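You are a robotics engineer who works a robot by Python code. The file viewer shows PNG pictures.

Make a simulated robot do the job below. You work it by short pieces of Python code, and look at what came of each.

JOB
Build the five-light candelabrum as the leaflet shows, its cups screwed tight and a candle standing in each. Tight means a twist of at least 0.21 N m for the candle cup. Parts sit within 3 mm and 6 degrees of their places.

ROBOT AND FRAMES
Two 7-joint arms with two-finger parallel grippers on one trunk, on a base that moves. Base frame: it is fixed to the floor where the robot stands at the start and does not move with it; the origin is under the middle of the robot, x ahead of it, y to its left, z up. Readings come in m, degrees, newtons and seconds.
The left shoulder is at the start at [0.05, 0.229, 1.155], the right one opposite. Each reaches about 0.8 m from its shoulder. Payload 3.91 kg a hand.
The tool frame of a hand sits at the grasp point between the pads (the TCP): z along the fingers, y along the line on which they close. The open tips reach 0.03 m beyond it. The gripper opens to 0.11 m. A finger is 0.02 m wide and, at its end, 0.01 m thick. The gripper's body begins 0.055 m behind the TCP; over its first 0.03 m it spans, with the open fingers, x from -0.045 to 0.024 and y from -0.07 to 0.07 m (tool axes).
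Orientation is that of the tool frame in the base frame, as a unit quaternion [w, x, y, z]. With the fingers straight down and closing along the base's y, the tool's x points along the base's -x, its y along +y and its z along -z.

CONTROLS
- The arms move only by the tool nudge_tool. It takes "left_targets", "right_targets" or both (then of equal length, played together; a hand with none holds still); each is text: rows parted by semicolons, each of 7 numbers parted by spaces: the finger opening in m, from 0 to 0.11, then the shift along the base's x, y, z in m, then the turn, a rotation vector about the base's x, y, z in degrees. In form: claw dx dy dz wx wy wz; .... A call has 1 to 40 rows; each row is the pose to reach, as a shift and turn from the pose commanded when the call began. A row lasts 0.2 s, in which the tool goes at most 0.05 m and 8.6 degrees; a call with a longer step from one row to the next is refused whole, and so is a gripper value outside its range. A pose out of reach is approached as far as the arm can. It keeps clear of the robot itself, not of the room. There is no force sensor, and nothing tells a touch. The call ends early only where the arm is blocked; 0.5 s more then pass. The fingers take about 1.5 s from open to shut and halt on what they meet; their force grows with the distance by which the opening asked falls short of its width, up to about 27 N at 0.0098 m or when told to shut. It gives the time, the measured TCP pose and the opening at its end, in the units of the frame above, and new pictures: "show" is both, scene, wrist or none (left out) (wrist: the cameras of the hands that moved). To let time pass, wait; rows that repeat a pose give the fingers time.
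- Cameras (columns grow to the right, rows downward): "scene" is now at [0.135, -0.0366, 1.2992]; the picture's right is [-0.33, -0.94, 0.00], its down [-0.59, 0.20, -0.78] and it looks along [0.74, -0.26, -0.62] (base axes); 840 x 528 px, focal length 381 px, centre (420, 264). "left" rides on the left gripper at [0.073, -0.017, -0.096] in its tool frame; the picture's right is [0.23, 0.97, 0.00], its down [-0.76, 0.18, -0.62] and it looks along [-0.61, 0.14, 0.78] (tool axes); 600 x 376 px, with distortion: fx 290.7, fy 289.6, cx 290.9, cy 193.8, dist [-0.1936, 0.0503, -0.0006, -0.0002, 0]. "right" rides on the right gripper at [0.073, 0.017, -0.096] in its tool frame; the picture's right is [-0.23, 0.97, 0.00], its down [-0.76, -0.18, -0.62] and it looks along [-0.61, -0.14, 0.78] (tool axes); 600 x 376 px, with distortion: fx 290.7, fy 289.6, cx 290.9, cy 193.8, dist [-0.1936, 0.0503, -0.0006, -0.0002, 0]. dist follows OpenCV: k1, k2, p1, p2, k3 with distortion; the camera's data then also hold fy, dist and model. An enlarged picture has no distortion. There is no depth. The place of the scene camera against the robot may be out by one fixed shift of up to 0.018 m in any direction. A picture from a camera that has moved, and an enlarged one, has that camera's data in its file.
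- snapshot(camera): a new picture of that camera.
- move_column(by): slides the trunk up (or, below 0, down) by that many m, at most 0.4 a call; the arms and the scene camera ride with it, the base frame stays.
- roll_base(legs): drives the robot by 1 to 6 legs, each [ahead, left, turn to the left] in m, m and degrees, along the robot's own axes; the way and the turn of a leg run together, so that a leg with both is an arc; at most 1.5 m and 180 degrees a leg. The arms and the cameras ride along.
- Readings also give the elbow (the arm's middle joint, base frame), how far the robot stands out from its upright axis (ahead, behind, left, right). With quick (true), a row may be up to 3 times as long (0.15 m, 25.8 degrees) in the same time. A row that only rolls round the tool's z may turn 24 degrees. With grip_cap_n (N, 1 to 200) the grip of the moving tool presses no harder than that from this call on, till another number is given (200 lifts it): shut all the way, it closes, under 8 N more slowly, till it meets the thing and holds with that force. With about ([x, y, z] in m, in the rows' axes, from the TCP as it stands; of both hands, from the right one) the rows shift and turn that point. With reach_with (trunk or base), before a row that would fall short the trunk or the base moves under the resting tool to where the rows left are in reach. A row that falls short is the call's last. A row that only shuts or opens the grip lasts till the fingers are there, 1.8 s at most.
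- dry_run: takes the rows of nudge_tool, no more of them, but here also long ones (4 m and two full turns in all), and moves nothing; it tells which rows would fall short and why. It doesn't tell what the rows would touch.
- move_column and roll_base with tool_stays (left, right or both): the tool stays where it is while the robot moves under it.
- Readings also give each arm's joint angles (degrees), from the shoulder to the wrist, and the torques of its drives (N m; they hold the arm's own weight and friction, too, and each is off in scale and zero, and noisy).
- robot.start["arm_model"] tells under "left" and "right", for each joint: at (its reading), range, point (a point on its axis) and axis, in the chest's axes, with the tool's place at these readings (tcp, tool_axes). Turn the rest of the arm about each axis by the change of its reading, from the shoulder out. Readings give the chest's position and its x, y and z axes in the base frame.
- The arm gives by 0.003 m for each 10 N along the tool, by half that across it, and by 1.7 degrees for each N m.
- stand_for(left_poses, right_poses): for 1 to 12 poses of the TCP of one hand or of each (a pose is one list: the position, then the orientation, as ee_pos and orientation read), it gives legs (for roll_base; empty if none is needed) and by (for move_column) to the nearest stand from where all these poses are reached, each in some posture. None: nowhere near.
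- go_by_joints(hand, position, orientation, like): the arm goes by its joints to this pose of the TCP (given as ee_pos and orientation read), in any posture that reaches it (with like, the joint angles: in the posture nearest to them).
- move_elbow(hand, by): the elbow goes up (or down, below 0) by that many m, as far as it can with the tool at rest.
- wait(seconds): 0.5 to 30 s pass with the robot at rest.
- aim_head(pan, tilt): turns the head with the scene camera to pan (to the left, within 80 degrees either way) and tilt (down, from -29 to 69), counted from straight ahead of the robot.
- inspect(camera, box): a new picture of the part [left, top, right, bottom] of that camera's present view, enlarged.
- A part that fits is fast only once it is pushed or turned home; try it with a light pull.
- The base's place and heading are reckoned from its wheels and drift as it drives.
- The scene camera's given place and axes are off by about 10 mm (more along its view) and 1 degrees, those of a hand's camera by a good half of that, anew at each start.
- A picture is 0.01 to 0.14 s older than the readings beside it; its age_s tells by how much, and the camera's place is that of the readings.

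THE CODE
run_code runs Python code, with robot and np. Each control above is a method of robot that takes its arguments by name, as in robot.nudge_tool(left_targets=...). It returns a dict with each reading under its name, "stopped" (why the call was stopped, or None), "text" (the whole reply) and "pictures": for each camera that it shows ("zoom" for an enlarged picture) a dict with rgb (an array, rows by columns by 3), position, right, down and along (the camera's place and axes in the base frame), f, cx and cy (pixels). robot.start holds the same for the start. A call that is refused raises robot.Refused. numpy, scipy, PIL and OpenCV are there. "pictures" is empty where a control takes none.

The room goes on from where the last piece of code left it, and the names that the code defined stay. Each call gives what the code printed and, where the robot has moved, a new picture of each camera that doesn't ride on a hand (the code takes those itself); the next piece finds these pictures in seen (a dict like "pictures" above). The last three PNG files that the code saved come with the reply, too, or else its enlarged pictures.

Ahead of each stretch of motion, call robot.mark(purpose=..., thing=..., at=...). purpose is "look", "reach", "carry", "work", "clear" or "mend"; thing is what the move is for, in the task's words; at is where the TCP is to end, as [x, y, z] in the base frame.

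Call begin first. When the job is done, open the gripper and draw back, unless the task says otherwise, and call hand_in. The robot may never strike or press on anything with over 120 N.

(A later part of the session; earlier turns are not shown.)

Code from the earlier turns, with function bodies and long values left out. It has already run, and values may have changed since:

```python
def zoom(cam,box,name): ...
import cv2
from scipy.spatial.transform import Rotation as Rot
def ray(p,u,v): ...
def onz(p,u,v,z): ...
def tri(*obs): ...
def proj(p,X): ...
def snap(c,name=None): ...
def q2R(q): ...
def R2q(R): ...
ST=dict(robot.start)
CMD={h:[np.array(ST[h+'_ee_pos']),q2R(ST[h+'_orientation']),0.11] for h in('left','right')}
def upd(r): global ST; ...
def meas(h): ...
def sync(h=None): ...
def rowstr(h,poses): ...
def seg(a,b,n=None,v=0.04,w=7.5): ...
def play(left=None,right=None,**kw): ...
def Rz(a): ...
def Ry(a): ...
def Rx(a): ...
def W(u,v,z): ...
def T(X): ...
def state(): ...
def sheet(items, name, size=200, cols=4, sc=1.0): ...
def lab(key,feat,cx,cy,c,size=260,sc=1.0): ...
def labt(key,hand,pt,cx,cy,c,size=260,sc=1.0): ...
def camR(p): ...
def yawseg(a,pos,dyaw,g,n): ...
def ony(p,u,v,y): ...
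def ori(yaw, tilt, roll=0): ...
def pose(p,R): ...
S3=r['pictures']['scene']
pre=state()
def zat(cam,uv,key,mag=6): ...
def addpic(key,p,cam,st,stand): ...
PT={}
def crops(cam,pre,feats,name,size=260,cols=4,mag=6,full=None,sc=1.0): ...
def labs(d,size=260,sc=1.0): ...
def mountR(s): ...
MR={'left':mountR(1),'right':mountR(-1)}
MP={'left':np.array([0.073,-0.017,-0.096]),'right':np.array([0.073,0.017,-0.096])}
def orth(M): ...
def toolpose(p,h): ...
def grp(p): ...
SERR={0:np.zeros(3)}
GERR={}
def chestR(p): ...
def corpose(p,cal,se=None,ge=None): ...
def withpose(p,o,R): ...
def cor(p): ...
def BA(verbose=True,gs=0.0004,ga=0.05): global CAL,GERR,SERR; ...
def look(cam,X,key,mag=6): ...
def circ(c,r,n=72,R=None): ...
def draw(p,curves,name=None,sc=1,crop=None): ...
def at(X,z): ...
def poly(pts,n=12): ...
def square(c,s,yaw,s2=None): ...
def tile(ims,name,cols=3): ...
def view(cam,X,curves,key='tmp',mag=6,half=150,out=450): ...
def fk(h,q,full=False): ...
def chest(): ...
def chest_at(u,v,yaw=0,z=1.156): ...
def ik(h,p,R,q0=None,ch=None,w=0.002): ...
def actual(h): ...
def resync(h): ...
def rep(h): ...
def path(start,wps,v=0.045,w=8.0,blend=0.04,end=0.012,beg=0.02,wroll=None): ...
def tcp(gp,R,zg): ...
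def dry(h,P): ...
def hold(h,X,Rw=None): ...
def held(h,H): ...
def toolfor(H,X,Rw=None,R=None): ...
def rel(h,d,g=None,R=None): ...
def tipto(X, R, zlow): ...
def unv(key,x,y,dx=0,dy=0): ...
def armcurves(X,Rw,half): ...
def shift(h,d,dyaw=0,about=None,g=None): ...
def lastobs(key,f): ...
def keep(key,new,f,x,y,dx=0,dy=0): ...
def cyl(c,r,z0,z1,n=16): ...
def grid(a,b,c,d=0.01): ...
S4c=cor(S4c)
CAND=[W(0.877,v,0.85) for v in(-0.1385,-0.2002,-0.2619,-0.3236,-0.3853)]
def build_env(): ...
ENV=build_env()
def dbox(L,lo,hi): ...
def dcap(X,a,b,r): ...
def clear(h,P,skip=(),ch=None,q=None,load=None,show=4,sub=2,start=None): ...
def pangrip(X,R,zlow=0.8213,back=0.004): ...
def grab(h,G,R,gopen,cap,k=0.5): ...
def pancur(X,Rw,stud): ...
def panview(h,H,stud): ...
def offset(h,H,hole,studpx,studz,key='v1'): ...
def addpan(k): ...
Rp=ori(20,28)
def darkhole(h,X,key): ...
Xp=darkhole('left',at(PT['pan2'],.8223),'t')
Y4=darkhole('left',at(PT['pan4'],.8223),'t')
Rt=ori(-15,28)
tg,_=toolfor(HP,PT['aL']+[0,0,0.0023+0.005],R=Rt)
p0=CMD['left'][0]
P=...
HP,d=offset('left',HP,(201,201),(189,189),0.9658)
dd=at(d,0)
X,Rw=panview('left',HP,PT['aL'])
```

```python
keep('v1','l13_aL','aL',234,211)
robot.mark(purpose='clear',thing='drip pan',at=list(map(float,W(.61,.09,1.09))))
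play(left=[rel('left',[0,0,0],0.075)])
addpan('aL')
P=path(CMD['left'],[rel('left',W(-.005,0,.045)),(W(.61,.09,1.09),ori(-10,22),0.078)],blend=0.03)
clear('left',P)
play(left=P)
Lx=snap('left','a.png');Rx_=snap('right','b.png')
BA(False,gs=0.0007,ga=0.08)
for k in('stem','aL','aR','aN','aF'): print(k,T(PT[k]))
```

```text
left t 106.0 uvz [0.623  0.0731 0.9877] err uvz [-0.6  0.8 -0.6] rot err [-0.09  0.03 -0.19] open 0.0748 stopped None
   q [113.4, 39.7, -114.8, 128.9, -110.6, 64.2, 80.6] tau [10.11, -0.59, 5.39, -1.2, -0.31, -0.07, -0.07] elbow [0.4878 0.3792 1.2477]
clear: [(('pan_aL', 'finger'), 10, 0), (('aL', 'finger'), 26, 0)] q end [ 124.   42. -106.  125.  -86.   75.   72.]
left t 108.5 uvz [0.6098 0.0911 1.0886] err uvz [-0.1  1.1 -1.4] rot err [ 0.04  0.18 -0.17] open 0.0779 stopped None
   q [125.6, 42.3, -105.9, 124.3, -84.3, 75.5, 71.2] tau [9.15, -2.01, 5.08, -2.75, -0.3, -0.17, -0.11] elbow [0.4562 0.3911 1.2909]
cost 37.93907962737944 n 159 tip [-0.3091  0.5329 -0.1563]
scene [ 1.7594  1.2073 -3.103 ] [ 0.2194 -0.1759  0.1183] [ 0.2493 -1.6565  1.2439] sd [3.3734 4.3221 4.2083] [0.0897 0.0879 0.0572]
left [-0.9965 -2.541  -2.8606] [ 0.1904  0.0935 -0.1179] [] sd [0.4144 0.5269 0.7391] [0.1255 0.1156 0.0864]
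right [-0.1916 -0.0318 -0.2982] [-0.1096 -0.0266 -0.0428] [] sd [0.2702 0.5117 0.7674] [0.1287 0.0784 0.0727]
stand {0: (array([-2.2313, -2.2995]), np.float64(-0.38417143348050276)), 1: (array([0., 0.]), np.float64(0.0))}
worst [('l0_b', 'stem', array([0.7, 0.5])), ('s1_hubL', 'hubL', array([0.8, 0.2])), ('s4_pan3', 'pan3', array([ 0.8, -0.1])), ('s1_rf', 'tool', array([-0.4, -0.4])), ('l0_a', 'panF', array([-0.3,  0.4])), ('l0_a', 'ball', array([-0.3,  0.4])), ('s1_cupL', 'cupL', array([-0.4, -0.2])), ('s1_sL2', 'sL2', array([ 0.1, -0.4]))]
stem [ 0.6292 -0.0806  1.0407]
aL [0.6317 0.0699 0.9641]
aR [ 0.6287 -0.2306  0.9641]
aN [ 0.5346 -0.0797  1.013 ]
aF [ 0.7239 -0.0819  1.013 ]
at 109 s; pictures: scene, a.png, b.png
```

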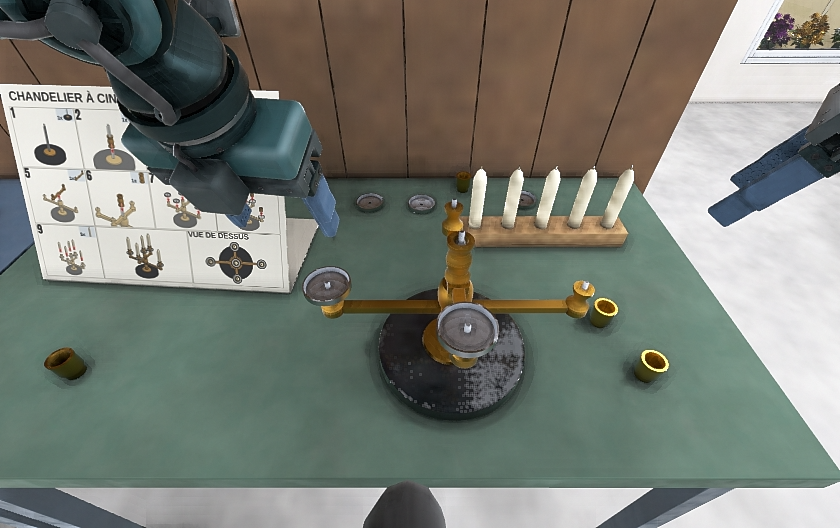

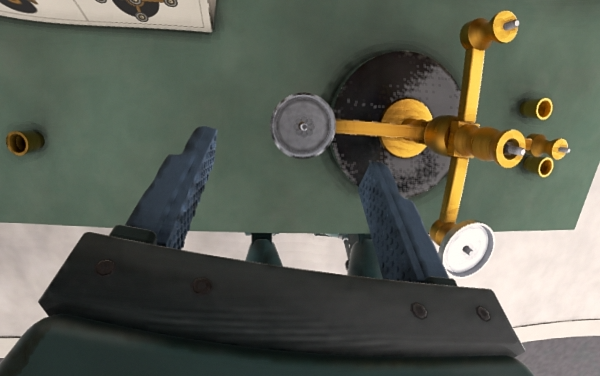

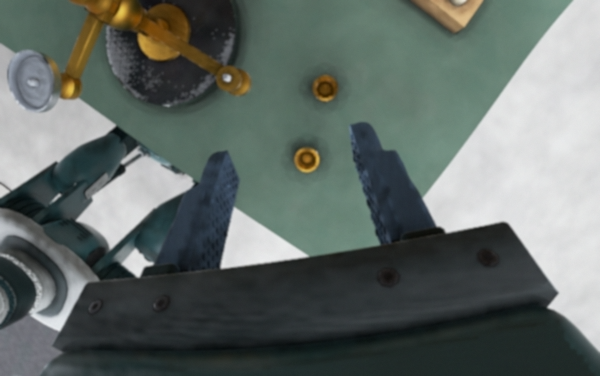

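```python
it=crops('left','l14_',['stem','aL','aR','aN','aF','cupL','cupR1','cupR2'],None)+crops('right','r14_',['aR','aN','cupR1','cupR2'],None)
sheet(it,'a.png',size=200,cols=6)
pz=cor(zat('right',(80,270),'t',2.5))
cp=np.array(ST['chest position']);Rc=np.array(ST['chest axes']).T
cur=[]
for x in(0.05,0.10,0.15):
    cur.append(np.array([at(cp,0)+Rc@np.array([x,0,z]) for z in np.arange(.7,1.05,.01)]))
for z in(.8,.9,1.0):
    cur.append(np.array([at(cp,0)+Rc@np.array([x,0,z]) for x in np.arange(0,.2,.01)]))
draw(pz,cur,'b.png',sc=1.6)
```

```text
at 109 s; pictures: a.png, b.png
```

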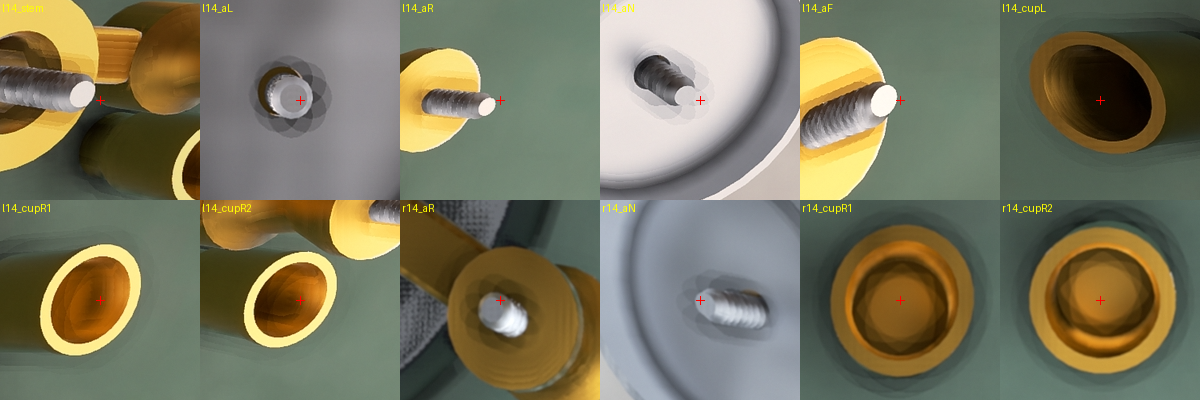

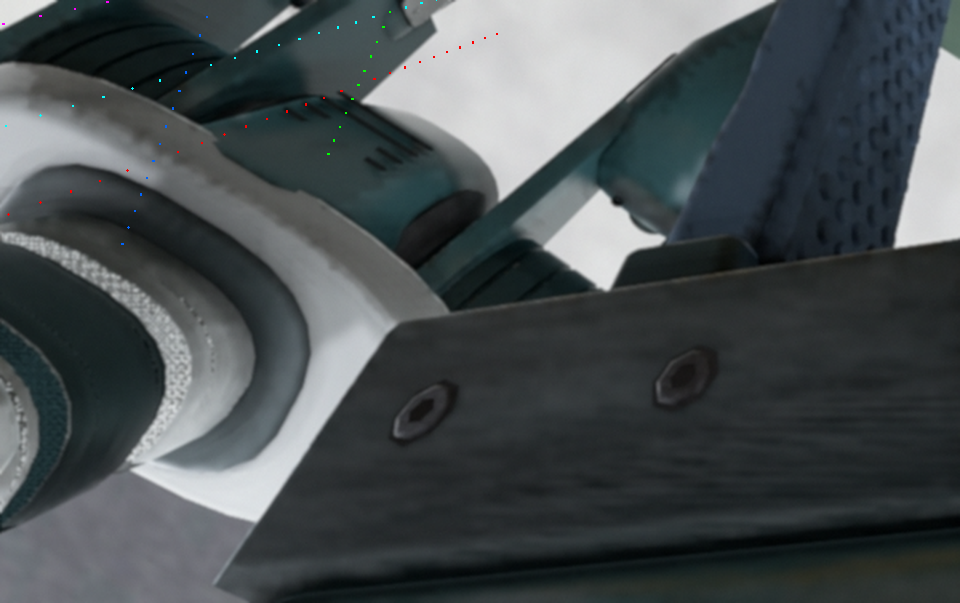

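```python
labs({'l14_stem':(82,94),'l14_aL':(292,99),'l14_aR':(486.5,106),'l14_aN':(685,96),'l14_aF':(883,100),'l14_cupL':(1098.5,92),'l14_cupR1':(90.5,299.5),'l14_cupR2':(290.5,299.5),'r14_aR':(493.5,307),'r14_aN':(706,303),'r14_cupR1':(902.5,300.5),'r14_cupR2':(1102,300)},size=200)
BA(False,gs=0.0007,ga=0.08)
for k in('stem','aL','aR','aN','aF','cupL','cupR1','cupR2','cupB','cupBL','pan5'): print(k,T(PT[k]))
def minclear(h,p,R,g,ch,skip,q0):
    names=[k for k in ENV if k not in skip];X=np.concatenate([ENV[k] for k in names]);idx=np.concatenate([[i]*len(ENV[k]) for i,k in enumerate(names)])
    c,Rc=ch;s=ik(h,p,R,q0,ch);pts=fk(h,s[0],True)[2]@Rc.T+c
    L=R.inv().apply(X-p);La=L.copy();La[:,1]=np.abs(La[:,1]);wr=p+R.apply([0,0,-.19]);cam=MP[h]-0.015*MR[h][:,2]
    D=dict(finger=np.minimum(dbox(La,[-.01,g/2,.012],[.01,g/2+.01,.03]),dbox(La,[-.011,g/2,-.055],[.011,g/2+.016,.012])),body=dbox(L,[-.026,-.072,-.118],[.026,.072,-.055]),box=dbox(L,[-.05,-.024,-.105],[-.02,.024,-.055]),
      wrist=np.minimum(dcap(L,np.array([0,0,-.14]),np.array([0,0,-.19]),.043),dcap(L,np.array([0,0,-.19]),np.array([0,0,-.191]),.055)),cam=dcap(L,cam,cam+1e-4,.026),fore=dcap(X,wr,pts[3],.045),upper=dcap(X,pts[1],pts[3],.055))
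    k=min(D,key=lambda k:D[k].min());return D[k].min(),k,names[idx[D[k].argmin()]],np.linalg.norm(wr-pts[1]),s
def cupgrip(X,R,zg=0.02,h=0.8445): return tcp(at(X,h),R,zg)
Q0={'left':[90,10,-110,40,-100,60,40],'right':[80,10,-90,40,-100,60,40]}
addpan('aF');addpan('aR');addpan('stem')
for vr in(-0.08,-0.13,-0.18):
    ch=chest_at(0.34,vr)
    for h,k in(('left','pan3'),('left','pan4'),('right','pan5'),('left','cupBL'),('right','cupB'),('left','cupB')):
        res=[]
        for yw in range(-45,61,15):
            for tl in(10,15,20,25,30,35,40):
                R=ori(yw,tl);G=pangrip(PT[k],R) if 'pan' in k else cupgrip(PT[k],R)
                sh=ch[0]+ch[1]@np.array([0.05,0.229*(1 if h=='left' else -1),0])
                if np.linalg.norm(G+R.apply([0,0,-.19])-sh)>0.595: continue
                m=minclear(h,G,R,0.078 if 'pan' in k else .055,ch,(k,),Q0[h]);res.append((round(m[0]*1000),yw,tl,m[1],m[2],round(m[3],3)))
        res.sort(key=lambda r:-min(r[0],45)+r[2]*0.3);print(vr,h,k,res[:2])
```

```text
cost 50.359243211511455 n 183 tip [-0.2548  0.6534 -0.1418]
scene [ 1.2688  1.293  -3.0634] [ 0.2495 -0.1375  0.144 ] [ 0.0409 -1.5552  1.3235] sd [3.2559 4.2954 4.1708] [0.0792 0.0781 0.053 ]
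left [-1.0362 -2.4512 -3.2981] [ 0.1925  0.1161 -0.1467] [] sd [0.3245 0.4587 0.7098] [0.098  0.0795 0.071 ]
right [-0.1613 -0.1451 -0.7081] [-0.1512 -0.0448 -0.0348] [] sd [0.2577 0.4589 0.7383] [0.1008 0.072  0.0644]
stand {0: (array([-2.104 , -2.2247]), np.float64(-0.39453836367727796)), 1: (array([0., 0.]), np.float64(0.0))}
worst [('l0_b', 'stem', array([1.2, 0.4])), ('s1_hubL', 'hubL', array([0.8, 0.2])), ('s4_pan3', 'pan3', array([0.7, 0. ])), ('l0_a', 'panF', array([-0.5,  0.5])), ('s1_rf', 'tool', array([-0.4, -0.5])), ('l0_a', 'ball', array([-0.4,  0.4])), ('s1_rf', 'tool', array([-0.1, -0.5])), ('l0_a', 'cupL', array([-0.4, -0.1]))]
stem [ 0.6296 -0.0804  1.0405]
aL [0.6314 0.0701 0.965 ]
aR [ 0.6274 -0.2298  0.9651]
aN [ 0.5344 -0.0793  1.0129]
aF [ 0.7244 -0.0816  1.0128]
cupL [0.6044 0.4322 0.8551]
cupR1 [ 0.6777 -0.308   0.855 ]
cupR2 [ 0.589  -0.3389  0.855 ]
cupB [ 1.0339 -0.1349  0.855 ]
cupBL [1.0189 0.1883 0.855 ]
pan5 [ 0.9886 -0.2548  0.8224]
-0.08 left pan3 [(43, 45, 20, 'finger', 'pan4', np.float64(0.576)), (44, 60, 25, 'body', 'wall', np.float64(0.589))]
-0.08 left pan4 [(36, -45, 15, 'cam', 'wall', np.float64(0.585)), (37, -45, 20, 'finger', 'pan3', np.float64(0.57))]
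-0.08 right pan5 [(28, -30, 10, 'cam', 'wall', np.float64(0.587)), (28, -30, 15, 'body', 'cand2', np.float64(0.573))]
-0.08 left cupBL [(1, 60, 40, 'fore', 'leaflet', np.float64(0.586)), (-8, 60, 35, 'fore', 'leaflet', np.float64(0.589))]
-0.08 right cupB [(25, -15, 30, 'cam', 'wall', np.float64(0.593)), (20, 0, 30, 'cam', 'wall', np.float64(0.581))]
-0.08 left cupB [(17, -30, 40, 'body', 'cand0', np.float64(0.589)), (2, -15, 40, 'wrist', 'cand0', np.float64(0.59))]
-0.13 left pan3 [(42, 45, 15, 'fore', 'leaflet', np.float64(0.576)), (43, 45, 20, 'finger', 'pan4', np.float64(0.566))]
-0.13 left pan4 [(36, -45, 15, 'cam', 'wall', np.float64(0.574)), (37, -45, 20, 'finger', 'pan3', np.float64(0.56))]
-0.13 right pan5 [(28, -30, 10, 'cam', 'wall', np.float64(0.595)), (28, -30, 15, 'body', 'cand2', np.float64(0.582))]
-0.13 left cupBL [(8, 60, 40, 'fore', 'leaflet', np.float64(0.582)), (-1, 60, 35, 'fore', 'leaflet', np.float64(0.586))]
-0.13 right cupB [(17, 45, 35, 'fore', 'cand2', np.float64(0.592)), (15, 15, 30, 'cam', 'wall', np.float64(0.591))]
-0.13 left cupB [(23, -30, 35, 'cam', 'wall', np.float64(0.584)), (18, -45, 35, 'body', 'wall', np.float64(0.595))]
-0.18 left pan3 [(45, 45, 15, 'finger', 'pan4', np.float64(0.571)), (40, 45, 10, 'body', 'wall', np.float64(0.583))]
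-0.18 left pan4 [(35, 45, 10, 'finger', 'cupB', np.float64(0.588)), (36, -45, 15, 'cam', 'wall', np.float64(0.566))]
-0.18 right pan5 [(28, -30, 15, 'body', 'cand2', np.float64(0.595)), (23, 0, 15, 'cam', 'wall', np.float64(0.581))]
-0.18 left cupBL [(18, 60, 40, 'fore', 'leaflet', np.float64(0.582)), (10, 60, 35, 'fore', 'leaflet', np.float64(0.587))]
-0.18 right cupB [(-3, 15, 40, 'wrist', 'cand1', np.float64(0.586)), (-4, 30, 40, 'wrist', 'cand1', np.float64(0.586))]
-0.18 left cupB [(23, -30, 35, 'cam', 'wall', np.float64(0.571)), (20, 0, 30, 'cam', 'wall', np.float64(0.584))]
at 109 s; pictures: none, as the robot has not moved
```

```python
for ur,vr,by in((0.34,0.1,0),(0.34,0.16,0),(0.34,0.22,0),(0.33,0.14,10),(0.32,0.14,20)):
    ch=chest_at(ur,vr,by)
    for h,k in(('right','pan3'),('right','pan4'),('right','pan5'),('right','cupBL'),('right','cupB')):
        res=[]
        for yw in range(-45,61,15):
            for tl in(0,5,10,15,20,25,30,35,40):
                R=ori(yw,tl);G=pangrip(PT[k],R) if 'pan' in k else cupgrip(PT[k],R) if tl else cupgrip(PT[k],R)
                if 'pan' in k and tl<15: continue
                sh=ch[0]+ch[1]@np.array([0.05,0.229*(1 if h=='left' else -1),0])
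                if np.linalg.norm(G+R.apply([0,0,-.19])-sh)>0.598: continue
                m=minclear(h,G,R,0.078 if 'pan' in k else .055,ch,(k,),Q0[h]);res.append((round(m[0]*1000),yw,tl,m[1],m[2],round(float(m[3]),3)))
        res.sort(key=lambda r:-min(r[0],35)+r[2]*0.3);print(ur,vr,by,h,k,res[:2])
```

```text
code45:6: RuntimeWarning: invalid value encountered in divide
  f=R.apply([0,0,1]);f[2]=0;f/=np.linalg.norm(f)
0.34 0.1 0 right pan3 [(19, 0, 20, 'upper', 'pan_stem', 0.572), (19, 15, 20, 'fore', 'pan_aF', 0.568)]
0.34 0.1 0 right pan4 [(36, 60, 15, 'finger', 'cupB', 0.575), (34, 45, 15, 'finger', 'cupB', 0.566)]
0.34 0.1 0 right pan5 [(28, -30, 15, 'body', 'cand2', 0.576), (23, 0, 15, 'cam', 'wall', 0.574)]
0.34 0.1 0 right cupBL [(-9, 30, 40, 'upper', 'pan_stem', 0.589), (-18, 15, 40, 'wrist', 'leaflet', 0.592)]
0.34 0.1 0 right cupB [(25, -15, 30, 'cam', 'wall', 0.558), (24, -30, 30, 'finger', 'wall', 0.57)]
0.34 0.16 0 right pan3 [(18, 0, 25, 'fore', 'pan_aF', 0.539), (14, -45, 15, 'upper', 'pan_stem', 0.595)]
0.34 0.16 0 right pan4 [(34, 45, 15, 'finger', 'cupB', 0.564), (32, 30, 15, 'cam', 'wall', 0.556)]
0.34 0.16 0 right pan5 [(28, -30, 15, 'body', 'cand2', 0.589), (23, 0, 15, 'cam', 'wall', 0.59)]
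0.34 0.16 0 right cupBL [(3, 30, 30, 'upper', 'pan_stem', 0.59), (-2, 30, 35, 'upper', 'pan_stem', 0.577)]
0.34 0.16 0 right cupB [(25, -15, 30, 'cam', 'wall', 0.559), (24, -30, 30, 'finger', 'wall', 0.568)]
0.34 0.22 0 right pan3 [(15, -45, 15, 'upper', 'pan_stem', 0.581), (13, -30, 15, 'upper', 'pan_stem', 0.571)]
0.34 0.22 0 right pan4 [(23, -15, 15, 'upper', 'pan_stem', 0.551), (23, 0, 15, 'upper', 'pan_stem', 0.55)]
0.34 0.22 0 right pan5 [(16, -30, 20, 'body', 'cand2', 0.591), (14, 0, 20, 'box', 'cand2', 0.596)]
0.34 0.22 0 right cupBL [(14, 45, 25, 'cam', 'wall', 0.594), (9, 30, 30, 'wrist', 'leaflet', 0.572)]
0.34 0.22 0 right cupB [(25, -15, 30, 'cam', 'wall', 0.566), (22, -30, 30, 'upper', 'pan_stem', 0.573)]
0.33 0.14 10 right pan3 [(30, 30, 20, 'fore', 'pan_aF', 0.53), (27, 45, 20, 'upper', 'pan_stem', 0.538)]
0.33 0.14 10 right pan4 [(37, -45, 15, 'upper', 'pan_stem', 0.54), (36, 60, 15, 'finger', 'cupB', 0.546)]
0.33 0.14 10 right pan5 [(28, -30, 15, 'body', 'cand2', 0.56), (23, 0, 15, 'cam', 'wall', 0.561)]
0.33 0.14 10 right cupBL [(11, 30, 25, 'fore', 'leaflet', 0.58), (9, 30, 30, 'upper', 'pan_stem', 0.567)]
0.33 0.14 10 right cupB [(25, -15, 30, 'cam', 'wall', 0.53), (24, -30, 30, 'finger', 'wall', 0.54)]
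0.32 0.14 20 right pan3 [(36, 45, 25, 'fore', 'pan_aF', 0.498), (33, 45, 20, 'upper', 'pan_stem', 0.51)]
0.32 0.14 20 right pan4 [(39, -45, 15, 'finger', 'pan3', 0.512), (36, 60, 15, 'finger', 'cupB', 0.521)]
0.32 0.14 20 right pan5 [(28, -30, 15, 'body', 'cand2', 0.541), (23, 0, 15, 'cam', 'wall', 0.543)]
0.32 0.14 20 right cupBL [(16, 45, 30, 'upper', 'pan_stem', 0.544), (14, 30, 25, 'wrist', 'leaflet', 0.55)]
0.32 0.14 20 right cupB [(25, -15, 30, 'cam', 'wall', 0.507), (24, -30, 30, 'finger', 'wall', 0.515)]
at 109 s; pictures: none, as the robot has not moved
```

```python
for ur,vr,by,z in((0.33,0.22,15,1.157),(0.33,0.26,15,1.157),(0.33,0.24,15,1.19),(0.32,0.22,25,1.19),(0.32,0.26,25,1.19)):
    ch=chest_at(ur,vr,by,z);print('---',ur,vr,by,z,T(ch[0]+ch[1]@np.array([0.05,-0.229,0])))
    for h,k in(('right','pan3'),('right','pan4'),('right','pan5'),('right','cupBL'),('right','cupB')):
        res=[]
        for yw in range(-45,91,15):
            for tl in(15,20,25,30,35):
                R=ori(yw,tl);G=pangrip(PT[k],R) if 'pan' in k else cupgrip(PT[k],R)
                sh=ch[0]+ch[1]@np.array([0.05,0.229*(1 if h=='left' else -1),0])
                if np.linalg.norm(G+R.apply([0,0,-.19])-sh)>0.596: continue
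                m=minclear(h,G,R,0.078 if 'pan' in k else .055,ch,(k,)+(('pan3','pan4','pan5') if 'cup' in k else ()),Q0[h]);res.append((round(m[0]*1000),yw,tl,m[1],m[2],round(float(m[3]),3)))
        res.sort(key=lambda r:-min(r[0],35)+r[2]*0.3);print(k,res[:2])
```

```text
--- 0.33 0.22 15 1.157 [0.4376 0.0117 1.157 ]
pan3 [(28, -15, 15, 'finger', 'pan4', 0.516), (27, -30, 15, 'upper', 'pan_stem', 0.522)]
pan4 [(32, -45, 15, 'upper', 'pan_stem', 0.518), (32, 30, 15, 'cam', 'wall', 0.516)]
pan5 [(28, -30, 15, 'body', 'cand2', 0.574), (23, 0, 15, 'cam', 'wall', 0.579)]
cupBL [(14, 45, 25, 'cam', 'wall', 0.545), (13, 30, 25, 'fore', 'leaflet', 0.536)]
cupB [(25, -15, 30, 'cam', 'wall', 0.526), (24, -30, 30, 'finger', 'wall', 0.53)]
--- 0.33 0.26 15 1.157 [0.4376 0.0517 1.157 ]
pan3 [(29, -45, 15, 'upper', 'pan_stem', 0.527), (26, 0, 15, 'finger', 'pan4', 0.51)]
pan4 [(30, -45, 15, 'upper', 'pan_stem', 0.521), (29, -30, 15, 'finger', 'pan3', 0.514)]
pan5 [(24, -30, 15, 'upper', 'pan_stem', 0.592), (21, -15, 15, 'upper', 'pan_stem', 0.593)]
cupBL [(14, 45, 25, 'cam', 'wall', 0.538), (11, 30, 25, 'fore', 'leaflet', 0.527)]
cupB [(25, -15, 30, 'cam', 'wall', 0.536), (24, -30, 30, 'finger', 'wall', 0.539)]
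--- 0.33 0.24 15 1.19 [0.4376 0.0317 1.19  ]
pan3 [(36, -45, 15, 'finger', 'pan4', 0.537), (37, 45, 20, 'fore', 'pan_aF', 0.523)]
pan4 [(39, -45, 15, 'finger', 'pan3', 0.528), (36, 60, 15, 'finger', 'cupB', 0.55)]
pan5 [(28, -30, 15, 'body', 'cand2', 0.59), (21, -15, 15, 'box', 'cand2', 0.591)]
cupBL [(24, 45, 30, 'cam', 'wall', 0.539), (24, 45, 35, 'upper', 'pan_stem', 0.53)]
cupB [(25, -15, 30, 'cam', 'wall', 0.54), (24, -30, 30, 'finger', 'wall', 0.543)]
--- 0.32 0.22 25 1.19 [0.4621 0.0336 1.19  ]
pan3 [(36, -45, 15, 'finger', 'pan4', 0.514), (35, 60, 15, 'cam', 'wall', 0.52)]
pan4 [(39, -45, 15, 'finger', 'pan3', 0.504), (36, 60, 15, 'finger', 'cupB', 0.527)]
pan5 [(28, -30, 15, 'body', 'cand2', 0.57), (23, 0, 15, 'cam', 'wall', 0.577)]
cupBL [(33, 45, 35, 'finger', 'wall', 0.507), (24, 45, 30, 'cam', 'wall', 0.516)]
cupB [(25, -15, 30, 'cam', 'wall', 0.518), (24, -30, 30, 'finger', 'wall', 0.521)]
--- 0.32 0.26 25 1.19 [0.4621 0.0736 1.19  ]
pan3 [(36, -45, 15, 'finger', 'pan4', 0.51), (35, 60, 15, 'cam', 'wall', 0.523)]
pan4 [(39, -45, 15, 'finger', 'pan3', 0.509), (36, 60, 15, 'finger', 'cupB', 0.538)]
pan5 [(28, -30, 15, 'body', 'cand2', 0.59), (21, -15, 15, 'box', 'cand2', 0.592)]
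cupBL [(33, 45, 35, 'finger', 'wall', 0.503), (24, 45, 30, 'cam', 'wall', 0.511)]
cupB [(25, -15, 30, 'cam', 'wall', 0.53), (24, -30, 30, 'finger', 'wall', 0.531)]
at 109 s; pictures: none, as the robot has not moved
```

```python
ch=chest_at(0.315,0.23,20,1.19)
for k in('aF','stem','aR'):
    for yw,tl in((0,20),(45,20),(90,20),(90,30),(0,0),(120,0)):
        R=ori(yw,tl);G=PT[k]+[0,0,.035 if tl else .045]
        print(k,yw,tl,ik('right',G,R,[95,60,-85,120,-90,70,20],ch))
S3c=dict(S3);S3c['cam']='scene';S3c['st']=pre
print('left leg foot',T(onz(S3c,296,417,0)),T(onz(S3c,272,411,0)),'top',T(onz(S3c,210,268,.78)),T(onz(S3c,178,258,.78)))
ch=chest_at(0.315,0.23,20,1.19)
print(ik('left',PT['aL']+[0,0,.04],ori(0,0),[95,20,-95,80,-90,90,0],ch),ik('left',PT['cupL'],ori(0,0),[95,50,-95,120,-90,90,0],ch))
```

```text
aF 0 20 (array([ 93., 114., -84., 139., -98.,  83.,  45.]), 0.0, 0.0, array([ 0.436, -0.279,  1.186]))
aF 45 20 (array([ 96., 117., -86., 131., -82.,  79., -11.]), 0.0, 0.0, array([ 0.423, -0.278,  1.179]))
aF 90 20 (array([ 99., 111., -89., 121., -71.,  89., -59.]), 0.0, 0.0, array([ 0.459, -0.278,  1.177]))
aF 90 30 (array([103., 113., -94., 117., -64.,  86., -65.]), 0.0, 0.0, array([ 0.445, -0.278,  1.165]))
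aF 0 0 (array([ 93., 103., -81., 126., -83., 101.,  44.]), 0.0, 0.0, array([ 0.5  , -0.273,  1.19 ]))
aF 120 0 (array([ 95., 103., -82., 126., -83., 101., -76.]), 0.0, 0.0, array([ 0.5  , -0.273,  1.189]))
stem 0 20 (array([110., 126., -79., 143., -83., 101.,  37.]), 35.8, 4.3, array([ 0.382, -0.268,  1.135]))
stem 45 20 (array([106., 133., -79., 143., -73.,  92., -13.]), 4.6, 0.5, array([ 0.341, -0.258,  1.14 ]))
stem 90 20 (array([107., 126., -84., 136., -65., 100., -55.]), 0.0, 0.0, array([ 0.379, -0.269,  1.143]))
stem 90 30 (array([111., 130., -88., 132., -60.,  99., -60.]), 0.0, 0.0, array([ 0.366, -0.263,  1.124]))
stem 0 0 (array([ 95., 117., -71., 142., -72., 106.,  47.]), 0.0, 0.0, array([ 0.422, -0.278,  1.186]))
stem 120 0 (array([104., 116., -77., 142., -73., 110., -71.]), 0.0, 0.0, array([ 0.431, -0.278,  1.167]))
aR 0 20 (array([ 69., 146., -90., 130., -85.,  50.,   3.]), 6.4, 0.6, array([ 0.288, -0.223,  1.28 ]))
aR 45 20 (array([ 97., 144., -93., 120., -79.,  81., -50.]), 0.0, 0.0, array([ 0.284, -0.235,  1.158]))
aR 90 20 (array([ 99., 135., -94., 111., -75.,  96., -92.]), 0.0, 0.0, array([ 0.33 , -0.257,  1.156]))
aR 90 30 (array([106., 135., -97., 105., -69., 101., -95.]), 0.0, 0.0, array([ 0.337, -0.255,  1.132]))
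aR 0 0 (array([ 86., 135., -87., 124., -87.,  88.,   9.]), 0.0, 0.0, array([ 0.328, -0.257,  1.207]))
aR 120 0 (array([  87.,  135.,  -87.,  124.,  -88.,   90., -111.]), 0.0, 0.0, array([ 0.328, -0.258,  1.201]))
left leg foot [0.5064 0.6224 0.    ] [0.4975 0.7119 0.    ] top [0.4678 0.5759 0.78  ] [0.4697 0.6524 0.78  ]
(array([ 91., -22., -90.,  85., -89.,  84.,  88.]), 43.0, 5.2, array([0.592, 0.429, 1.196])) (array([  71.,   34.,  -98.,  117., -113.,   81.,   66.]), 0.0, 0.0, array([0.468, 0.695, 1.099]))
at 109 s; pictures: none, as the robot has not moved
```

```python
for ur,vr,by,z in((0.33,0.20,8,1.19),(0.33,0.24,8,1.19),(0.34,0.22,5,1.19),(0.32,0.23,12,1.19)):
    ch=chest_at(ur,vr,by,z);print('---',ur,vr,by,z,T(ch[0]+ch[1]@np.array([0.05,-0.229,0])))
    for h,k,ys,ts in(('right','pan3',(-15,0,15,30,45),(20,25)),('right','pan4',(-45,-30,-15,0,15,30),(20,25)),('right','pan5',(-45,-30,-15,0),(15,20,25)),('right','cupBL',(35,40,45,50,60),(30,35,40,45)),('right','cupB',(-30,-20,-10,0),(25,30,35))):
        res=[]
        for yw in ys:
            for tl in ts:
                R=ori(yw,tl);G=pangrip(PT[k],R) if 'pan' in k else cupgrip(PT[k],R)
                sh=ch[0]+ch[1]@np.array([0.05,-0.229,0])
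                if np.linalg.norm(G+R.apply([0,0,-.19])-sh)>0.603: continue
                m=minclear(h,G,R,0.078 if 'pan' in k else .055,ch,(k,)+(('pan3','pan4','pan5') if 'cup' in k else ()),Q0[h]);res.append((round(m[0]*1000),yw,tl,m[1],m[2],round(float(m[3]),3)))
        res.sort(key=lambda r:-min(r[0],35)+r[2]*0.3);print(k,res[:2])
    for k,yw,tl in(('stem',75,25),('aR',30,20),('aF',0,0),('aR',0,0)):
        print(k,yw,tl,ik('right',PT[k]+[0,0,.04],ori(yw,tl),[95,90,-85,120,-90,70,20],ch)[:2])
```

```text
--- 0.33 0.2 8 1.19 [ 0.4114 -0.0198  1.19  ]
pan3 [(32, 30, 20, 'finger', 'pan4', 0.539), (30, 45, 20, 'upper', 'pan_stem', 0.548)]
pan4 [(37, -45, 20, 'fore', 'pan_aF', 0.541), (32, 30, 20, 'finger', 'pan3', 0.533)]
pan5 [(28, -30, 15, 'body', 'cand2', 0.593), (23, 0, 15, 'cam', 'wall', 0.596)]
cupBL [(22, 40, 30, 'upper', 'pan_stem', 0.569), (19, 50, 30, 'upper', 'pan_stem', 0.578)]
cupB [(27, -20, 30, 'cam', 'wall', 0.555), (24, -30, 30, 'finger', 'wall', 0.56)]
stem 75 25 (array([103., 109., -84., 139., -65.,  84., -34.]), 0.0)
aR 30 20 (array([ 93., 128., -93., 131., -85.,  72., -20.]), 0.0)
aF 0 0 (array([ 98.,  79., -88., 124., -83.,  97.,  53.]), 0.0)
aR 0 0 (array([ 86., 115., -87., 128., -89.,  89.,  22.]), 0.0)
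--- 0.33 0.24 8 1.19 [0.4114 0.0202 1.19  ]
pan3 [(31, 30, 20, 'upper', 'pan_stem', 0.537), (28, -15, 20, 'finger', 'pan4', 0.533)]
pan4 [(36, -45, 20, 'fore', 'pan_aF', 0.54), (32, 30, 20, 'finger', 'pan3', 0.539)]
pan5 [(16, -30, 20, 'body', 'cand2', 0.591), (14, 0, 20, 'box', 'cand2', 0.599)]
cupBL [(24, 40, 30, 'wrist', 'leaflet', 0.561), (22, 45, 30, 'upper', 'pan_stem', 0.566)]
cupB [(27, -20, 30, 'cam', 'wall', 0.562), (24, -30, 30, 'finger', 'wall', 0.566)]
stem 75 25 (array([104., 114., -86., 134., -64.,  88., -43.]), 0.0)
aR 30 20 (array([ 94., 129., -93., 123., -83.,  74., -28.]), 0.0)
aF 0 0 (array([ 96.,  85., -86., 121., -84.,  98.,  45.]), 0.0)
aR 0 0 (array([ 86., 117., -87., 122., -89.,  89.,  13.]), 0.0)
--- 0.34 0.22 5 1.19 [ 0.4098 -0.0038  1.19  ]
pan3 [(32, 30, 20, 'finger', 'pan4', 0.539), (28, -15, 20, 'finger', 'pan4', 0.538)]
pan4 [(37, -45, 20, 'finger', 'pan3', 0.542), (32, 30, 20, 'finger', 'pan3', 0.536)]
pan5 [(28, -30, 15, 'body', 'cand2', 0.6), (21, -15, 15, 'box', 'cand2', 0.6)]
cupBL [(22, 40, 30, 'upper', 'pan_stem', 0.567), (18, 45, 30, 'upper', 'pan_stem', 0.572)]
cupB [(27, -20, 30, 'cam', 'wall', 0.559), (24, -30, 30, 'finger', 'wall', 0.563)]
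stem 75 25 (array([103., 108., -85., 137., -64.,  85., -38.]), 0.0)
aR 30 20 (array([ 93., 125., -93., 128., -84.,  72., -24.]), 0.0)
aF 0 0 (array([ 98.,  78., -88., 123., -83.,  97.,  50.]), 0.0)
aR 0 0 (array([ 87., 112., -87., 126., -89.,  90.,  18.]), 0.0)
--- 0.32 0.23 12 1.19 [0.4165 0.0164 1.19  ]
pan3 [(32, 30, 20, 'finger', 'pan4', 0.532), (30, 45, 20, 'upper', 'pan_stem', 0.542)]
pan4 [(37, -45, 20, 'finger', 'pan3', 0.535), (32, 30, 20, 'finger', 'pan3', 0.533)]
pan5 [(28, -30, 15, 'body', 'cand2', 0.602), (21, -15, 15, 'box', 'cand2', 0.603)]
cupBL [(24, 40, 30, 'wrist', 'leaflet', 0.557), (24, 45, 30, 'cam', 'wall', 0.561)]
cupB [(27, -20, 30, 'cam', 'wall', 0.556), (24, -30, 30, 'finger', 'wall', 0.56)]
stem 75 25 (array([105., 118., -85., 136., -65.,  89., -42.]), 0.0)
aR 30 20 (array([ 95., 134., -93., 125., -83.,  74., -28.]), 0.0)
aF 0 0 (array([ 96.,  89., -85., 123., -84.,  99.,  46.]), 0.0)
aR 0 0 (array([ 86., 122., -87., 123., -88.,  89.,  14.]), 0.0)
at 109 s; pictures: none, as the robot has not moved
```

```python
for k in('pan_aF','pan_aR','pan_stem'): del ENV[k]
PT_A={k:v.copy() for k,v in PT.items()}
robot.mark(purpose='reach',thing='drip pan',at=list(map(float,W(.784,-.02,1.14))))
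r=upd(robot.move_column(by=0.03))
r=upd(robot.roll_base(legs=[[0.148,0.2365,9.0]]))
STAND=2
print(r['text'])
r=upd(robot.aim_head(pan=-42,tilt=42))
resync('left');resync('right');print(T(ST['chest position']),T(CMD['left'][0]),T(CMD['right'][0]))
snap('right','b.png');snap('left','c.png');
```

```text
time: 112.3
left_ee_pos: [0.8069, 0.1361, 1.1201]
left_orientation: [0.032, 0.967, -0.172, 0.187]
left_opening: 0.0779
left_joint angles: [126.3, 42.2, -106.6, 124.3, -84.0, 75.1, 71.1]
left_joint torques: [9.85, -1.92, 5.06, -2.59, -0.28, -0.05, -0.02]
left_elbow: [0.7108, 0.4592, 1.3257]
right_ee_pos: [0.7334, -0.2799, 1.1416]
right_orientation: [-0.063, 0.932, 0.291, 0.206]
right_opening: 0.0597
right_joint angles: [102.4, 77.3, -78.3, 117.0, -74.9, 85.0, -3.1]
right_joint torques: [7.13, -2.14, 5.14, -0.78, 0.06, -0.6, -0.03]
right_elbow: [0.4183, -0.4549, 1.2088]
trunk travel left (down, up): [-0.406, 0.097]
robot x, y, heading: [0.3853, 0.086, -10.6]
stands out: [0.46, 0.295, 0.488, 0.592]
chest position: [0.3834, 0.0887, 1.1854]
chest axes: [[0.9822, -0.1877, 0.0004], [0.1877, 0.9822, 0.0006], [-0.0005, -0.0005, 1.0]]
head pan, tilt: [-0.1, 45.1]
[0.3347 0.2103 1.1858] [0.7192 0.3938 1.1189] [ 0.7831 -0.0203  1.1401]
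at 114 s; pictures: scene, b.png, c.png
```

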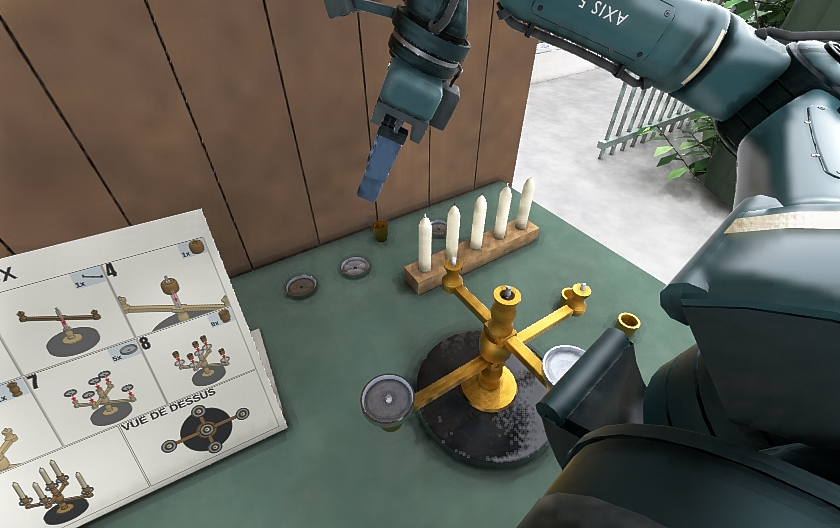

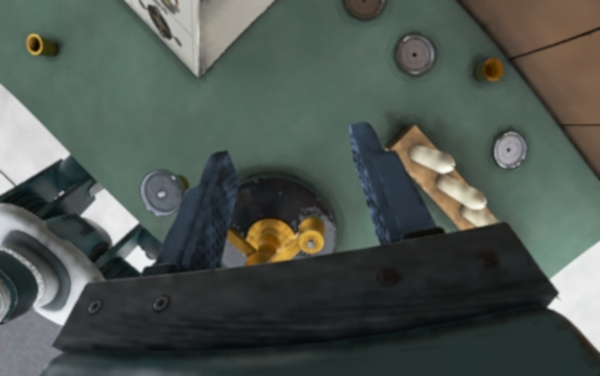

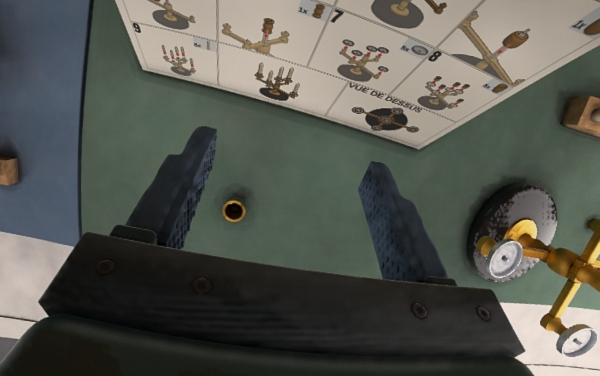

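```python
it=crops('scene','s15_',['stem','aL','aR','aF','pan3','pan4','cupB','cupR2'],None)+crops('right','r15_',['aF','aL','pan3','pan4','pan5','cupB','cupL'],None)+crops('left','l15_',['cupL','aL','aN'],None)
sheet(it,'a.png',size=200,cols=6)
```

```text
out pan3 [363.835  -0.272]
at 114 s; pictures: a.png
```

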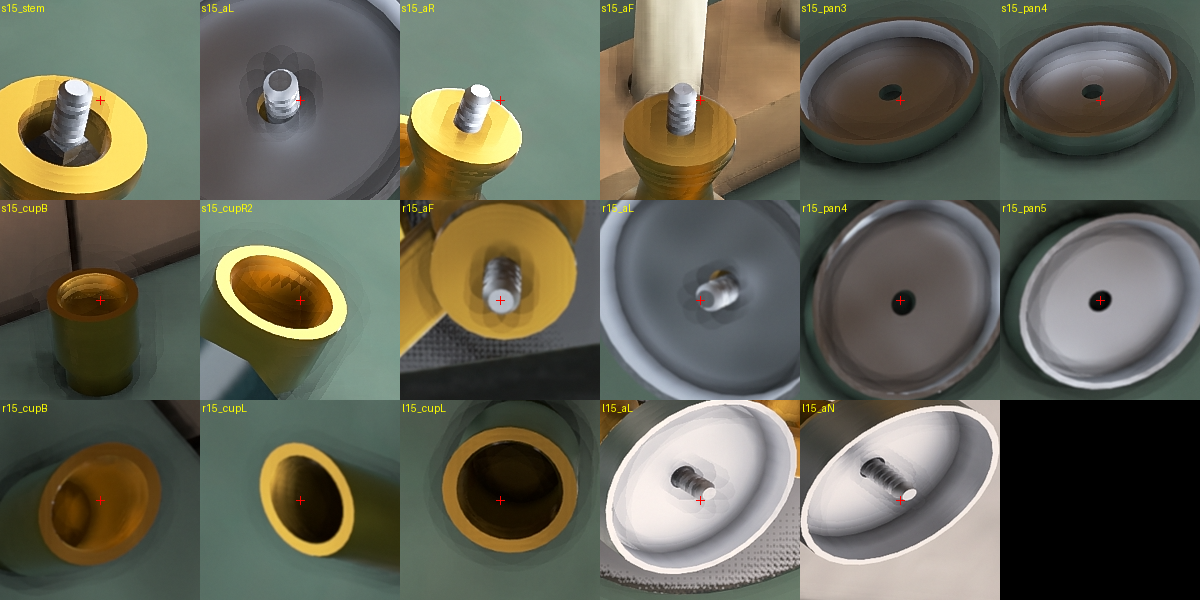

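```python
labs({'s15_stem':(76,87.5),'s15_aL':(280.5,80),'s15_aR':(480,91),'s15_aF':(683,89),'s15_pan3':(891,92.5),'s15_pan4':(1092.5,92),'s15_cupB':(92.5,294.5),'s15_cupR2':(281.5,292.5),'r15_aF':(501,300.5),'r15_aL':(706,301),'r15_pan4':(903.5,302.5),'r15_pan5':(1100,300.5),'r15_cupB':(100,503),'r15_cupL':(307,500),'l15_cupL':(510,489.5),'l15_aL':(708,492),'l15_aN':(909,494.5)},size=200)
REF=2;SERR[1]=np.zeros(3)
BA(False,gs=0.0007,ga=0.1)
print({g:(np.round(v[:3]*1000,1),np.round(np.degrees(v[3:]),2)) for g,v in GERR.items() if g[1]>113})
for k in('stem','aL','aR','aN','aF','cupL','cupR1','cupR2','cupB','cupBL','pan3','pan4','pan5'): print(k,T(PT[k]),np.round(T(PT[k]-PT_A[k])*1000,1))
def moveW(X,se):
    Q=Rot.from_rotvec([0,0,se[2]]).as_matrix();c0=np.array([0.57,-0.28,0]);return (np.asarray(X)-c0)@Q.T+c0+np.array([se[0],se[1],0])
ENV={k:moveW(v,SERR[1]) for k,v in ENV.items()};CAND=[moveW(c,SERR[1]) for c in CAND];S=PT['stem']
def cs(c):
    p=snap(c);p['cam']=c;p['st']=state();return cor(p)
Sn=cs('scene');Rn=cs('right');S4n=withpose(S4c,moveW(S4c['position'],SERR[1]),Rot.from_rotvec([0,0,SERR[1][2]]).as_matrix()@camR(S4c))
def seam(p1,a,b,p2,c):
    o,d1=ray(p1,*a);_,d2=ray(p1,*b);n=np.cross(d1,d2);o2,d=ray(p2,*c);return T(o2+d*((o-o2)@n)/(d@n))
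print(seam(S4n,(402,5),(407,170),Sn,(262,5)),seam(S4n,(402,5),(407,170),Sn,(316,235)))
print(seam(S4n,(486,5),(471,165),Sn,(372,210)),seam(S4n,(486,5),(471,165),Rn,(515,58)),seam(S4n,(486,5),(471,165),Rn,(595,29)))
print('back edge',T(onz(Rn,487,35,.82)),T(onz(Rn,560,125,.82)),T(onz(Sn,300,252,.82)))
```

```text
cost 60.20457546325289 n 216 tip [-0.2018  0.6963 -0.0971]
scene [5.3601 0.5381 0.6496] [ 0.2448 -0.14    0.1394] [-2.666   2.6096  3.0826] sd [1.7307 3.8131 3.6281] [0.0693 0.0727 0.0552]
left [-0.8945 -2.453  -3.3574] [ 0.2156  0.0697 -0.1298] [] sd [0.3114 0.4531 0.6874] [0.0965 0.0749 0.0699]
right [-0.1676 -0.1302 -0.862 ] [-0.1261 -0.0455 -0.0351] [] sd [0.2478 0.4426 0.695 ] [0.0971 0.0694 0.0657]
stand {0: (array([-0.5446, -3.0394]), np.float64(-0.5342135786637997)), 1: (array([ 1.032 , -0.8697]), np.float64(-0.0977372208738825)), 2: (array([0., 0.]), np.float64(0.0))}
worst [('l0_b', 'stem', array([1.2, 0.4])), ('s1_hubL', 'hubL', array([0.9, 0.2])), ('s1_rf', 'tool', array([-0.4, -0.5])), ('s1_rf', 'tool', array([-0.3, -0.6])), ('l0_a', 'panF', array([-0.5,  0.3])), ('s4_pan3', 'pan3', array([0.5, 0. ])), ('l0_a', 'cupL', array([-0.3, -0.3])), ('l0_a', 'ball', array([-0.3,  0.3]))]
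{('left', 113.8): (array([-0.2,  0.5,  0.4]), array([ 0.04,  0.03, -0.05])), ('right', 113.8): (array([ 0.6, -0.4,  0.5]), array([ 0.  , -0.02, -0.03])), ('scene', 113.8): (array([-0.4, -0. , -0. ]), array([-0.02,  0.01, -0.  ]))}
stem [ 0.6309 -0.0808  1.0404] [ 1.3 -0.4 -0. ]
aL [0.633  0.0694 0.965 ] [ 1.6 -0.7  0. ]
aR [ 0.6285 -0.23    0.9651] [ 1.  -0.2  0. ]
aN [ 0.5358 -0.0795  1.0131] [ 1.4 -0.1  0.2]
aF [ 0.7253 -0.082   1.0131] [ 1.  -0.4  0.3]
cupL [0.6066 0.4314 0.855 ] [ 2.3 -0.8 -0. ]
cupR1 [ 0.6787 -0.3083  0.855 ] [ 0.9 -0.3 -0. ]
cupR2 [ 0.5899 -0.3391  0.855 ] [ 1.  -0.2 -0. ]
cupB [ 1.0348 -0.136   0.8551] [ 0.9 -1.   0. ]
cupBL [1.0204 0.187  0.855 ] [ 1.5 -1.2 -0. ]
pan3 [0.986  0.0605 0.8223] [ 1.5 -0.9 -0.1]
pan4 [ 0.9784 -0.0456  0.8223] [ 1.4 -1.5  0. ]
pan5 [ 0.9897 -0.2557  0.8223] [ 1.1 -0.8 -0.1]
[ 1.0954 -0.0148  1.242 ] [ 1.0917 -0.0144  0.8448]
[ 1.1272 -0.1633  0.8314] [ 1.0869 -0.157   0.8253] [ 1.0898 -0.1567  0.9411]
back edge [ 1.0804 -0.1031  0.82  ] [ 1.0804 -0.2914  0.82  ] [1.0889 0.0266 0.82  ]
at 114 s; pictures: none, as the robot has not moved
```

```python
def darkhole(h,X,key='t'):
    p=look(h,X,key,6);c=proj(p,X);g=cv2.GaussianBlur(p['rgb'].astype(np.float32)[:,:,0],(0,0),1.5)
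    rpx=0.0035*p['f']/((X-p['position'])@p['along'])
    gx=cv2.Sobel(g,cv2.CV_32F,1,0);gy=cv2.Sobel(g,cv2.CV_32F,0,1)
    C=proj(p,circ(X,.0035,48)[:-1])-c;Nn=C/np.linalg.norm(C,axis=1)[:,None];best=(-1e9,)
    rng=np.arange(-int(1.3*rpx),int(1.3*rpx)+1)
    for s in(0.95,1.0,1.05):
        for dy in rng:
            xs=np.clip(np.round(c[0]+rng[:,None]+s*C[None,:,0]).astype(int),0,g.shape[1]-1);ys=np.clip(np.round(c[1]+dy+s*C[None,:,1]+0*rng[:,None]).astype(int),0,g.shape[0]-1)
            e=gx[ys,xs]*Nn[:,0]+gy[ys,xs]*Nn[:,1];sc=(np.sign(e)*np.sqrt(np.abs(e))).mean(1);i=sc.argmax()
            if sc[i]>best[0]: best=(sc[i],c[0]+rng[i]+.5,c[1]+dy+.5,s)
    Y=onz(p,best[1],best[2],X[2]);print('hole score',round(float(best[0]),1),best[3],'moved',T(Y-X)*1000)
    global HOLEIM
    HOLEIM=draw(p,[circ(Y,.0035,20)],None,sc=2,crop=(int(c[0]-75),int(c[1]-75),int(c[0]+75),int(c[1]+75)))
    return Y
Rp=ori(30,22)
Gp=pangrip(PT['pan3'],Rp)
robot.mark(purpose='reach',thing='drip pan',at=list(map(float,Gp)))
P=path(CMD['right'],[(Gp+W(-.03,-.03,.16),Rp,0.076),(Gp+[0,0,.03],Rp,0.076)],blend=0.06)
print(len(P),dry('right',P));clear('right',P+[(Gp,Rp,.07)],skip=('pan3',),show=6)
r=play(right=P)
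Xp=darkhole('right',at(PT['pan3'],.8223));HOLEIM.save('a.png');snap('right','b.png');
```

```text
11 every row is in reach
clear: [(('pan4', 'finger'), 34, 11)] q end [  76.   39.  -93.   70. -101.   54.   13.]
right t 117.1 uvz [0.982  0.0554 0.8838] err uvz [ 1.2 -2.2  0.9] rot err [-0.17 -0.15  0.24] open 0.0758 stopped None
   q [76.8, 40.1, -91.5, 71.5, -101.4, 55.9, 12.3] tau [13.83, -0.09, 5.48, 0.58, -0.04, -0.5, -0.02] elbow [ 0.6832 -0.1573  1.1268]
hole score 9.8 1.0 moved [ 0.0032 -0.4977  0.    ]
at 117 s; pictures: scene, a.png, b.png
```

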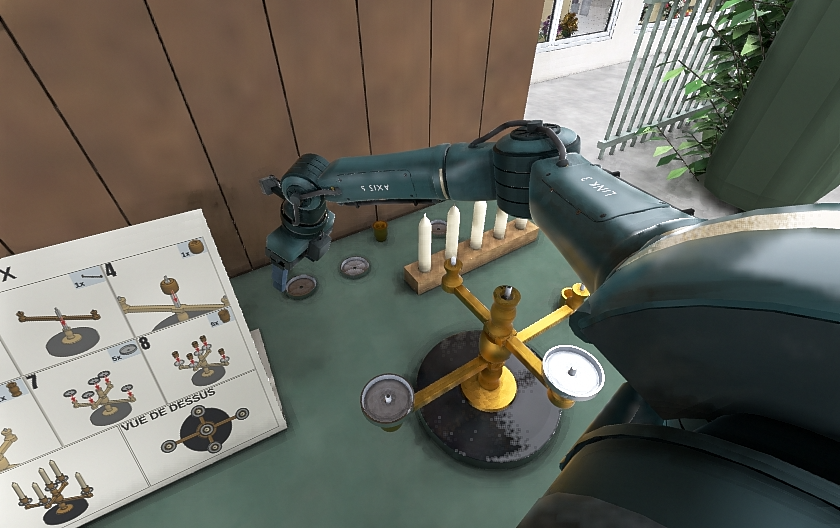

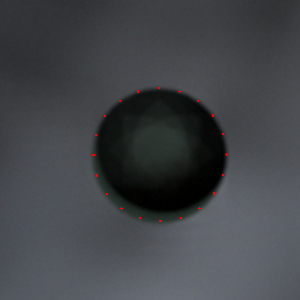

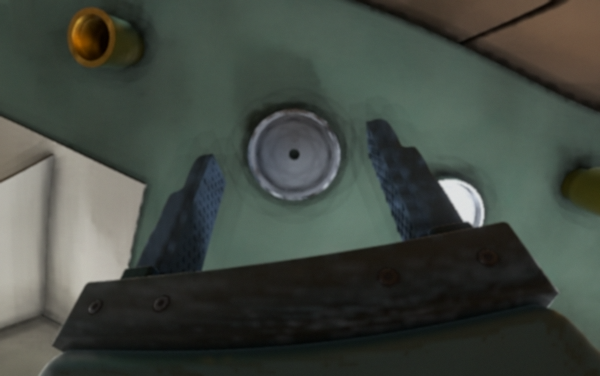

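```python
it=crops('right','r16_',['cupBL'],'b.png',size=360,cols=1)
def carrypan(h,k,stud,Rt,wps):
    global HP,X,Rw
    HP=hold(h,darkhole(h,Xp));print(HP[0]);del ENV[k]
    tg,_=toolfor(HP,PT[stud]+[0,0,0.0023+0.005],R=Rt)
    P=path(CMD[h],wps(CMD[h][0],tg)+[(tg,Rt,0)],blend=0.05,beg=0.012,end=0.008)
    print(len(P),dry(h,P));clear(h,P[:-3],load=(HP[0],HP[0],0.0275))
    robot.mark(purpose='carry',thing='drip pan',at=list(map(float,tg-[0,0,.0155])))
    play(**{h:P})
    X,Rw=panview(h,HP,PT[stud])
grab('right',pangrip(Xp,Rp),Rp,0.072,12)
carrypan('right','pan3','aF',ori(35,22),lambda p0,tg:[(p0+W(-.04,-.02,.15),Rp,0),(tg+W(.08,.04,.03),ori(35,22),0)])
```

```text
right t 119.8 uvz [0.9834 0.057  0.8543] err uvz [ 3.1 -1.1  1.9] rot err [0.15 0.2  0.21] open 0.0556 stopped None
   q [74.2, 38.1, -92.9, 67.6, -101.0, 52.0, 10.9] tau [14.46, 0.54, 5.07, 0.81, -0.06, -0.42, 0.02] elbow [ 0.6869 -0.147   1.116 ]
low corner [0.985  0.0581 0.8227]
hole score 8.9 1.0 moved [ 0.719  -0.8368  0.    ]
[-0.0082 -0.0001  0.0311]
14 every row is in reach
clear: [(('aF', 'load'), 4, 10), (('aF', 'finger'), 31, 10), (('bars', 'load'), 36, 10)] q end [ 96.  89. -84. 128. -88.  77.  13.]
right t 123.1 uvz [ 0.7245 -0.0858  1.0533] err uvz [ 2.4 -1.4  0.9] rot err [-0.09  0.07  0.23] open 0.0556 stopped None
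   q [91.1, 98.1, -80.3, 133.2, -86.1, 76.4, 8.8] tau [3.71, -0.73, 5.02, -0.5, 0.01, -0.59, 0.0] elbow [ 0.4384 -0.3223  1.1858]
pan [ 0.7277 -0.0834  1.0213] stud [ 0.7253 -0.082   1.0131] diff [-2.3436  1.4257 -8.2263] [-0.001   0.0044  1.    ]
at 123 s; pictures: scene, b.png, a.png
```

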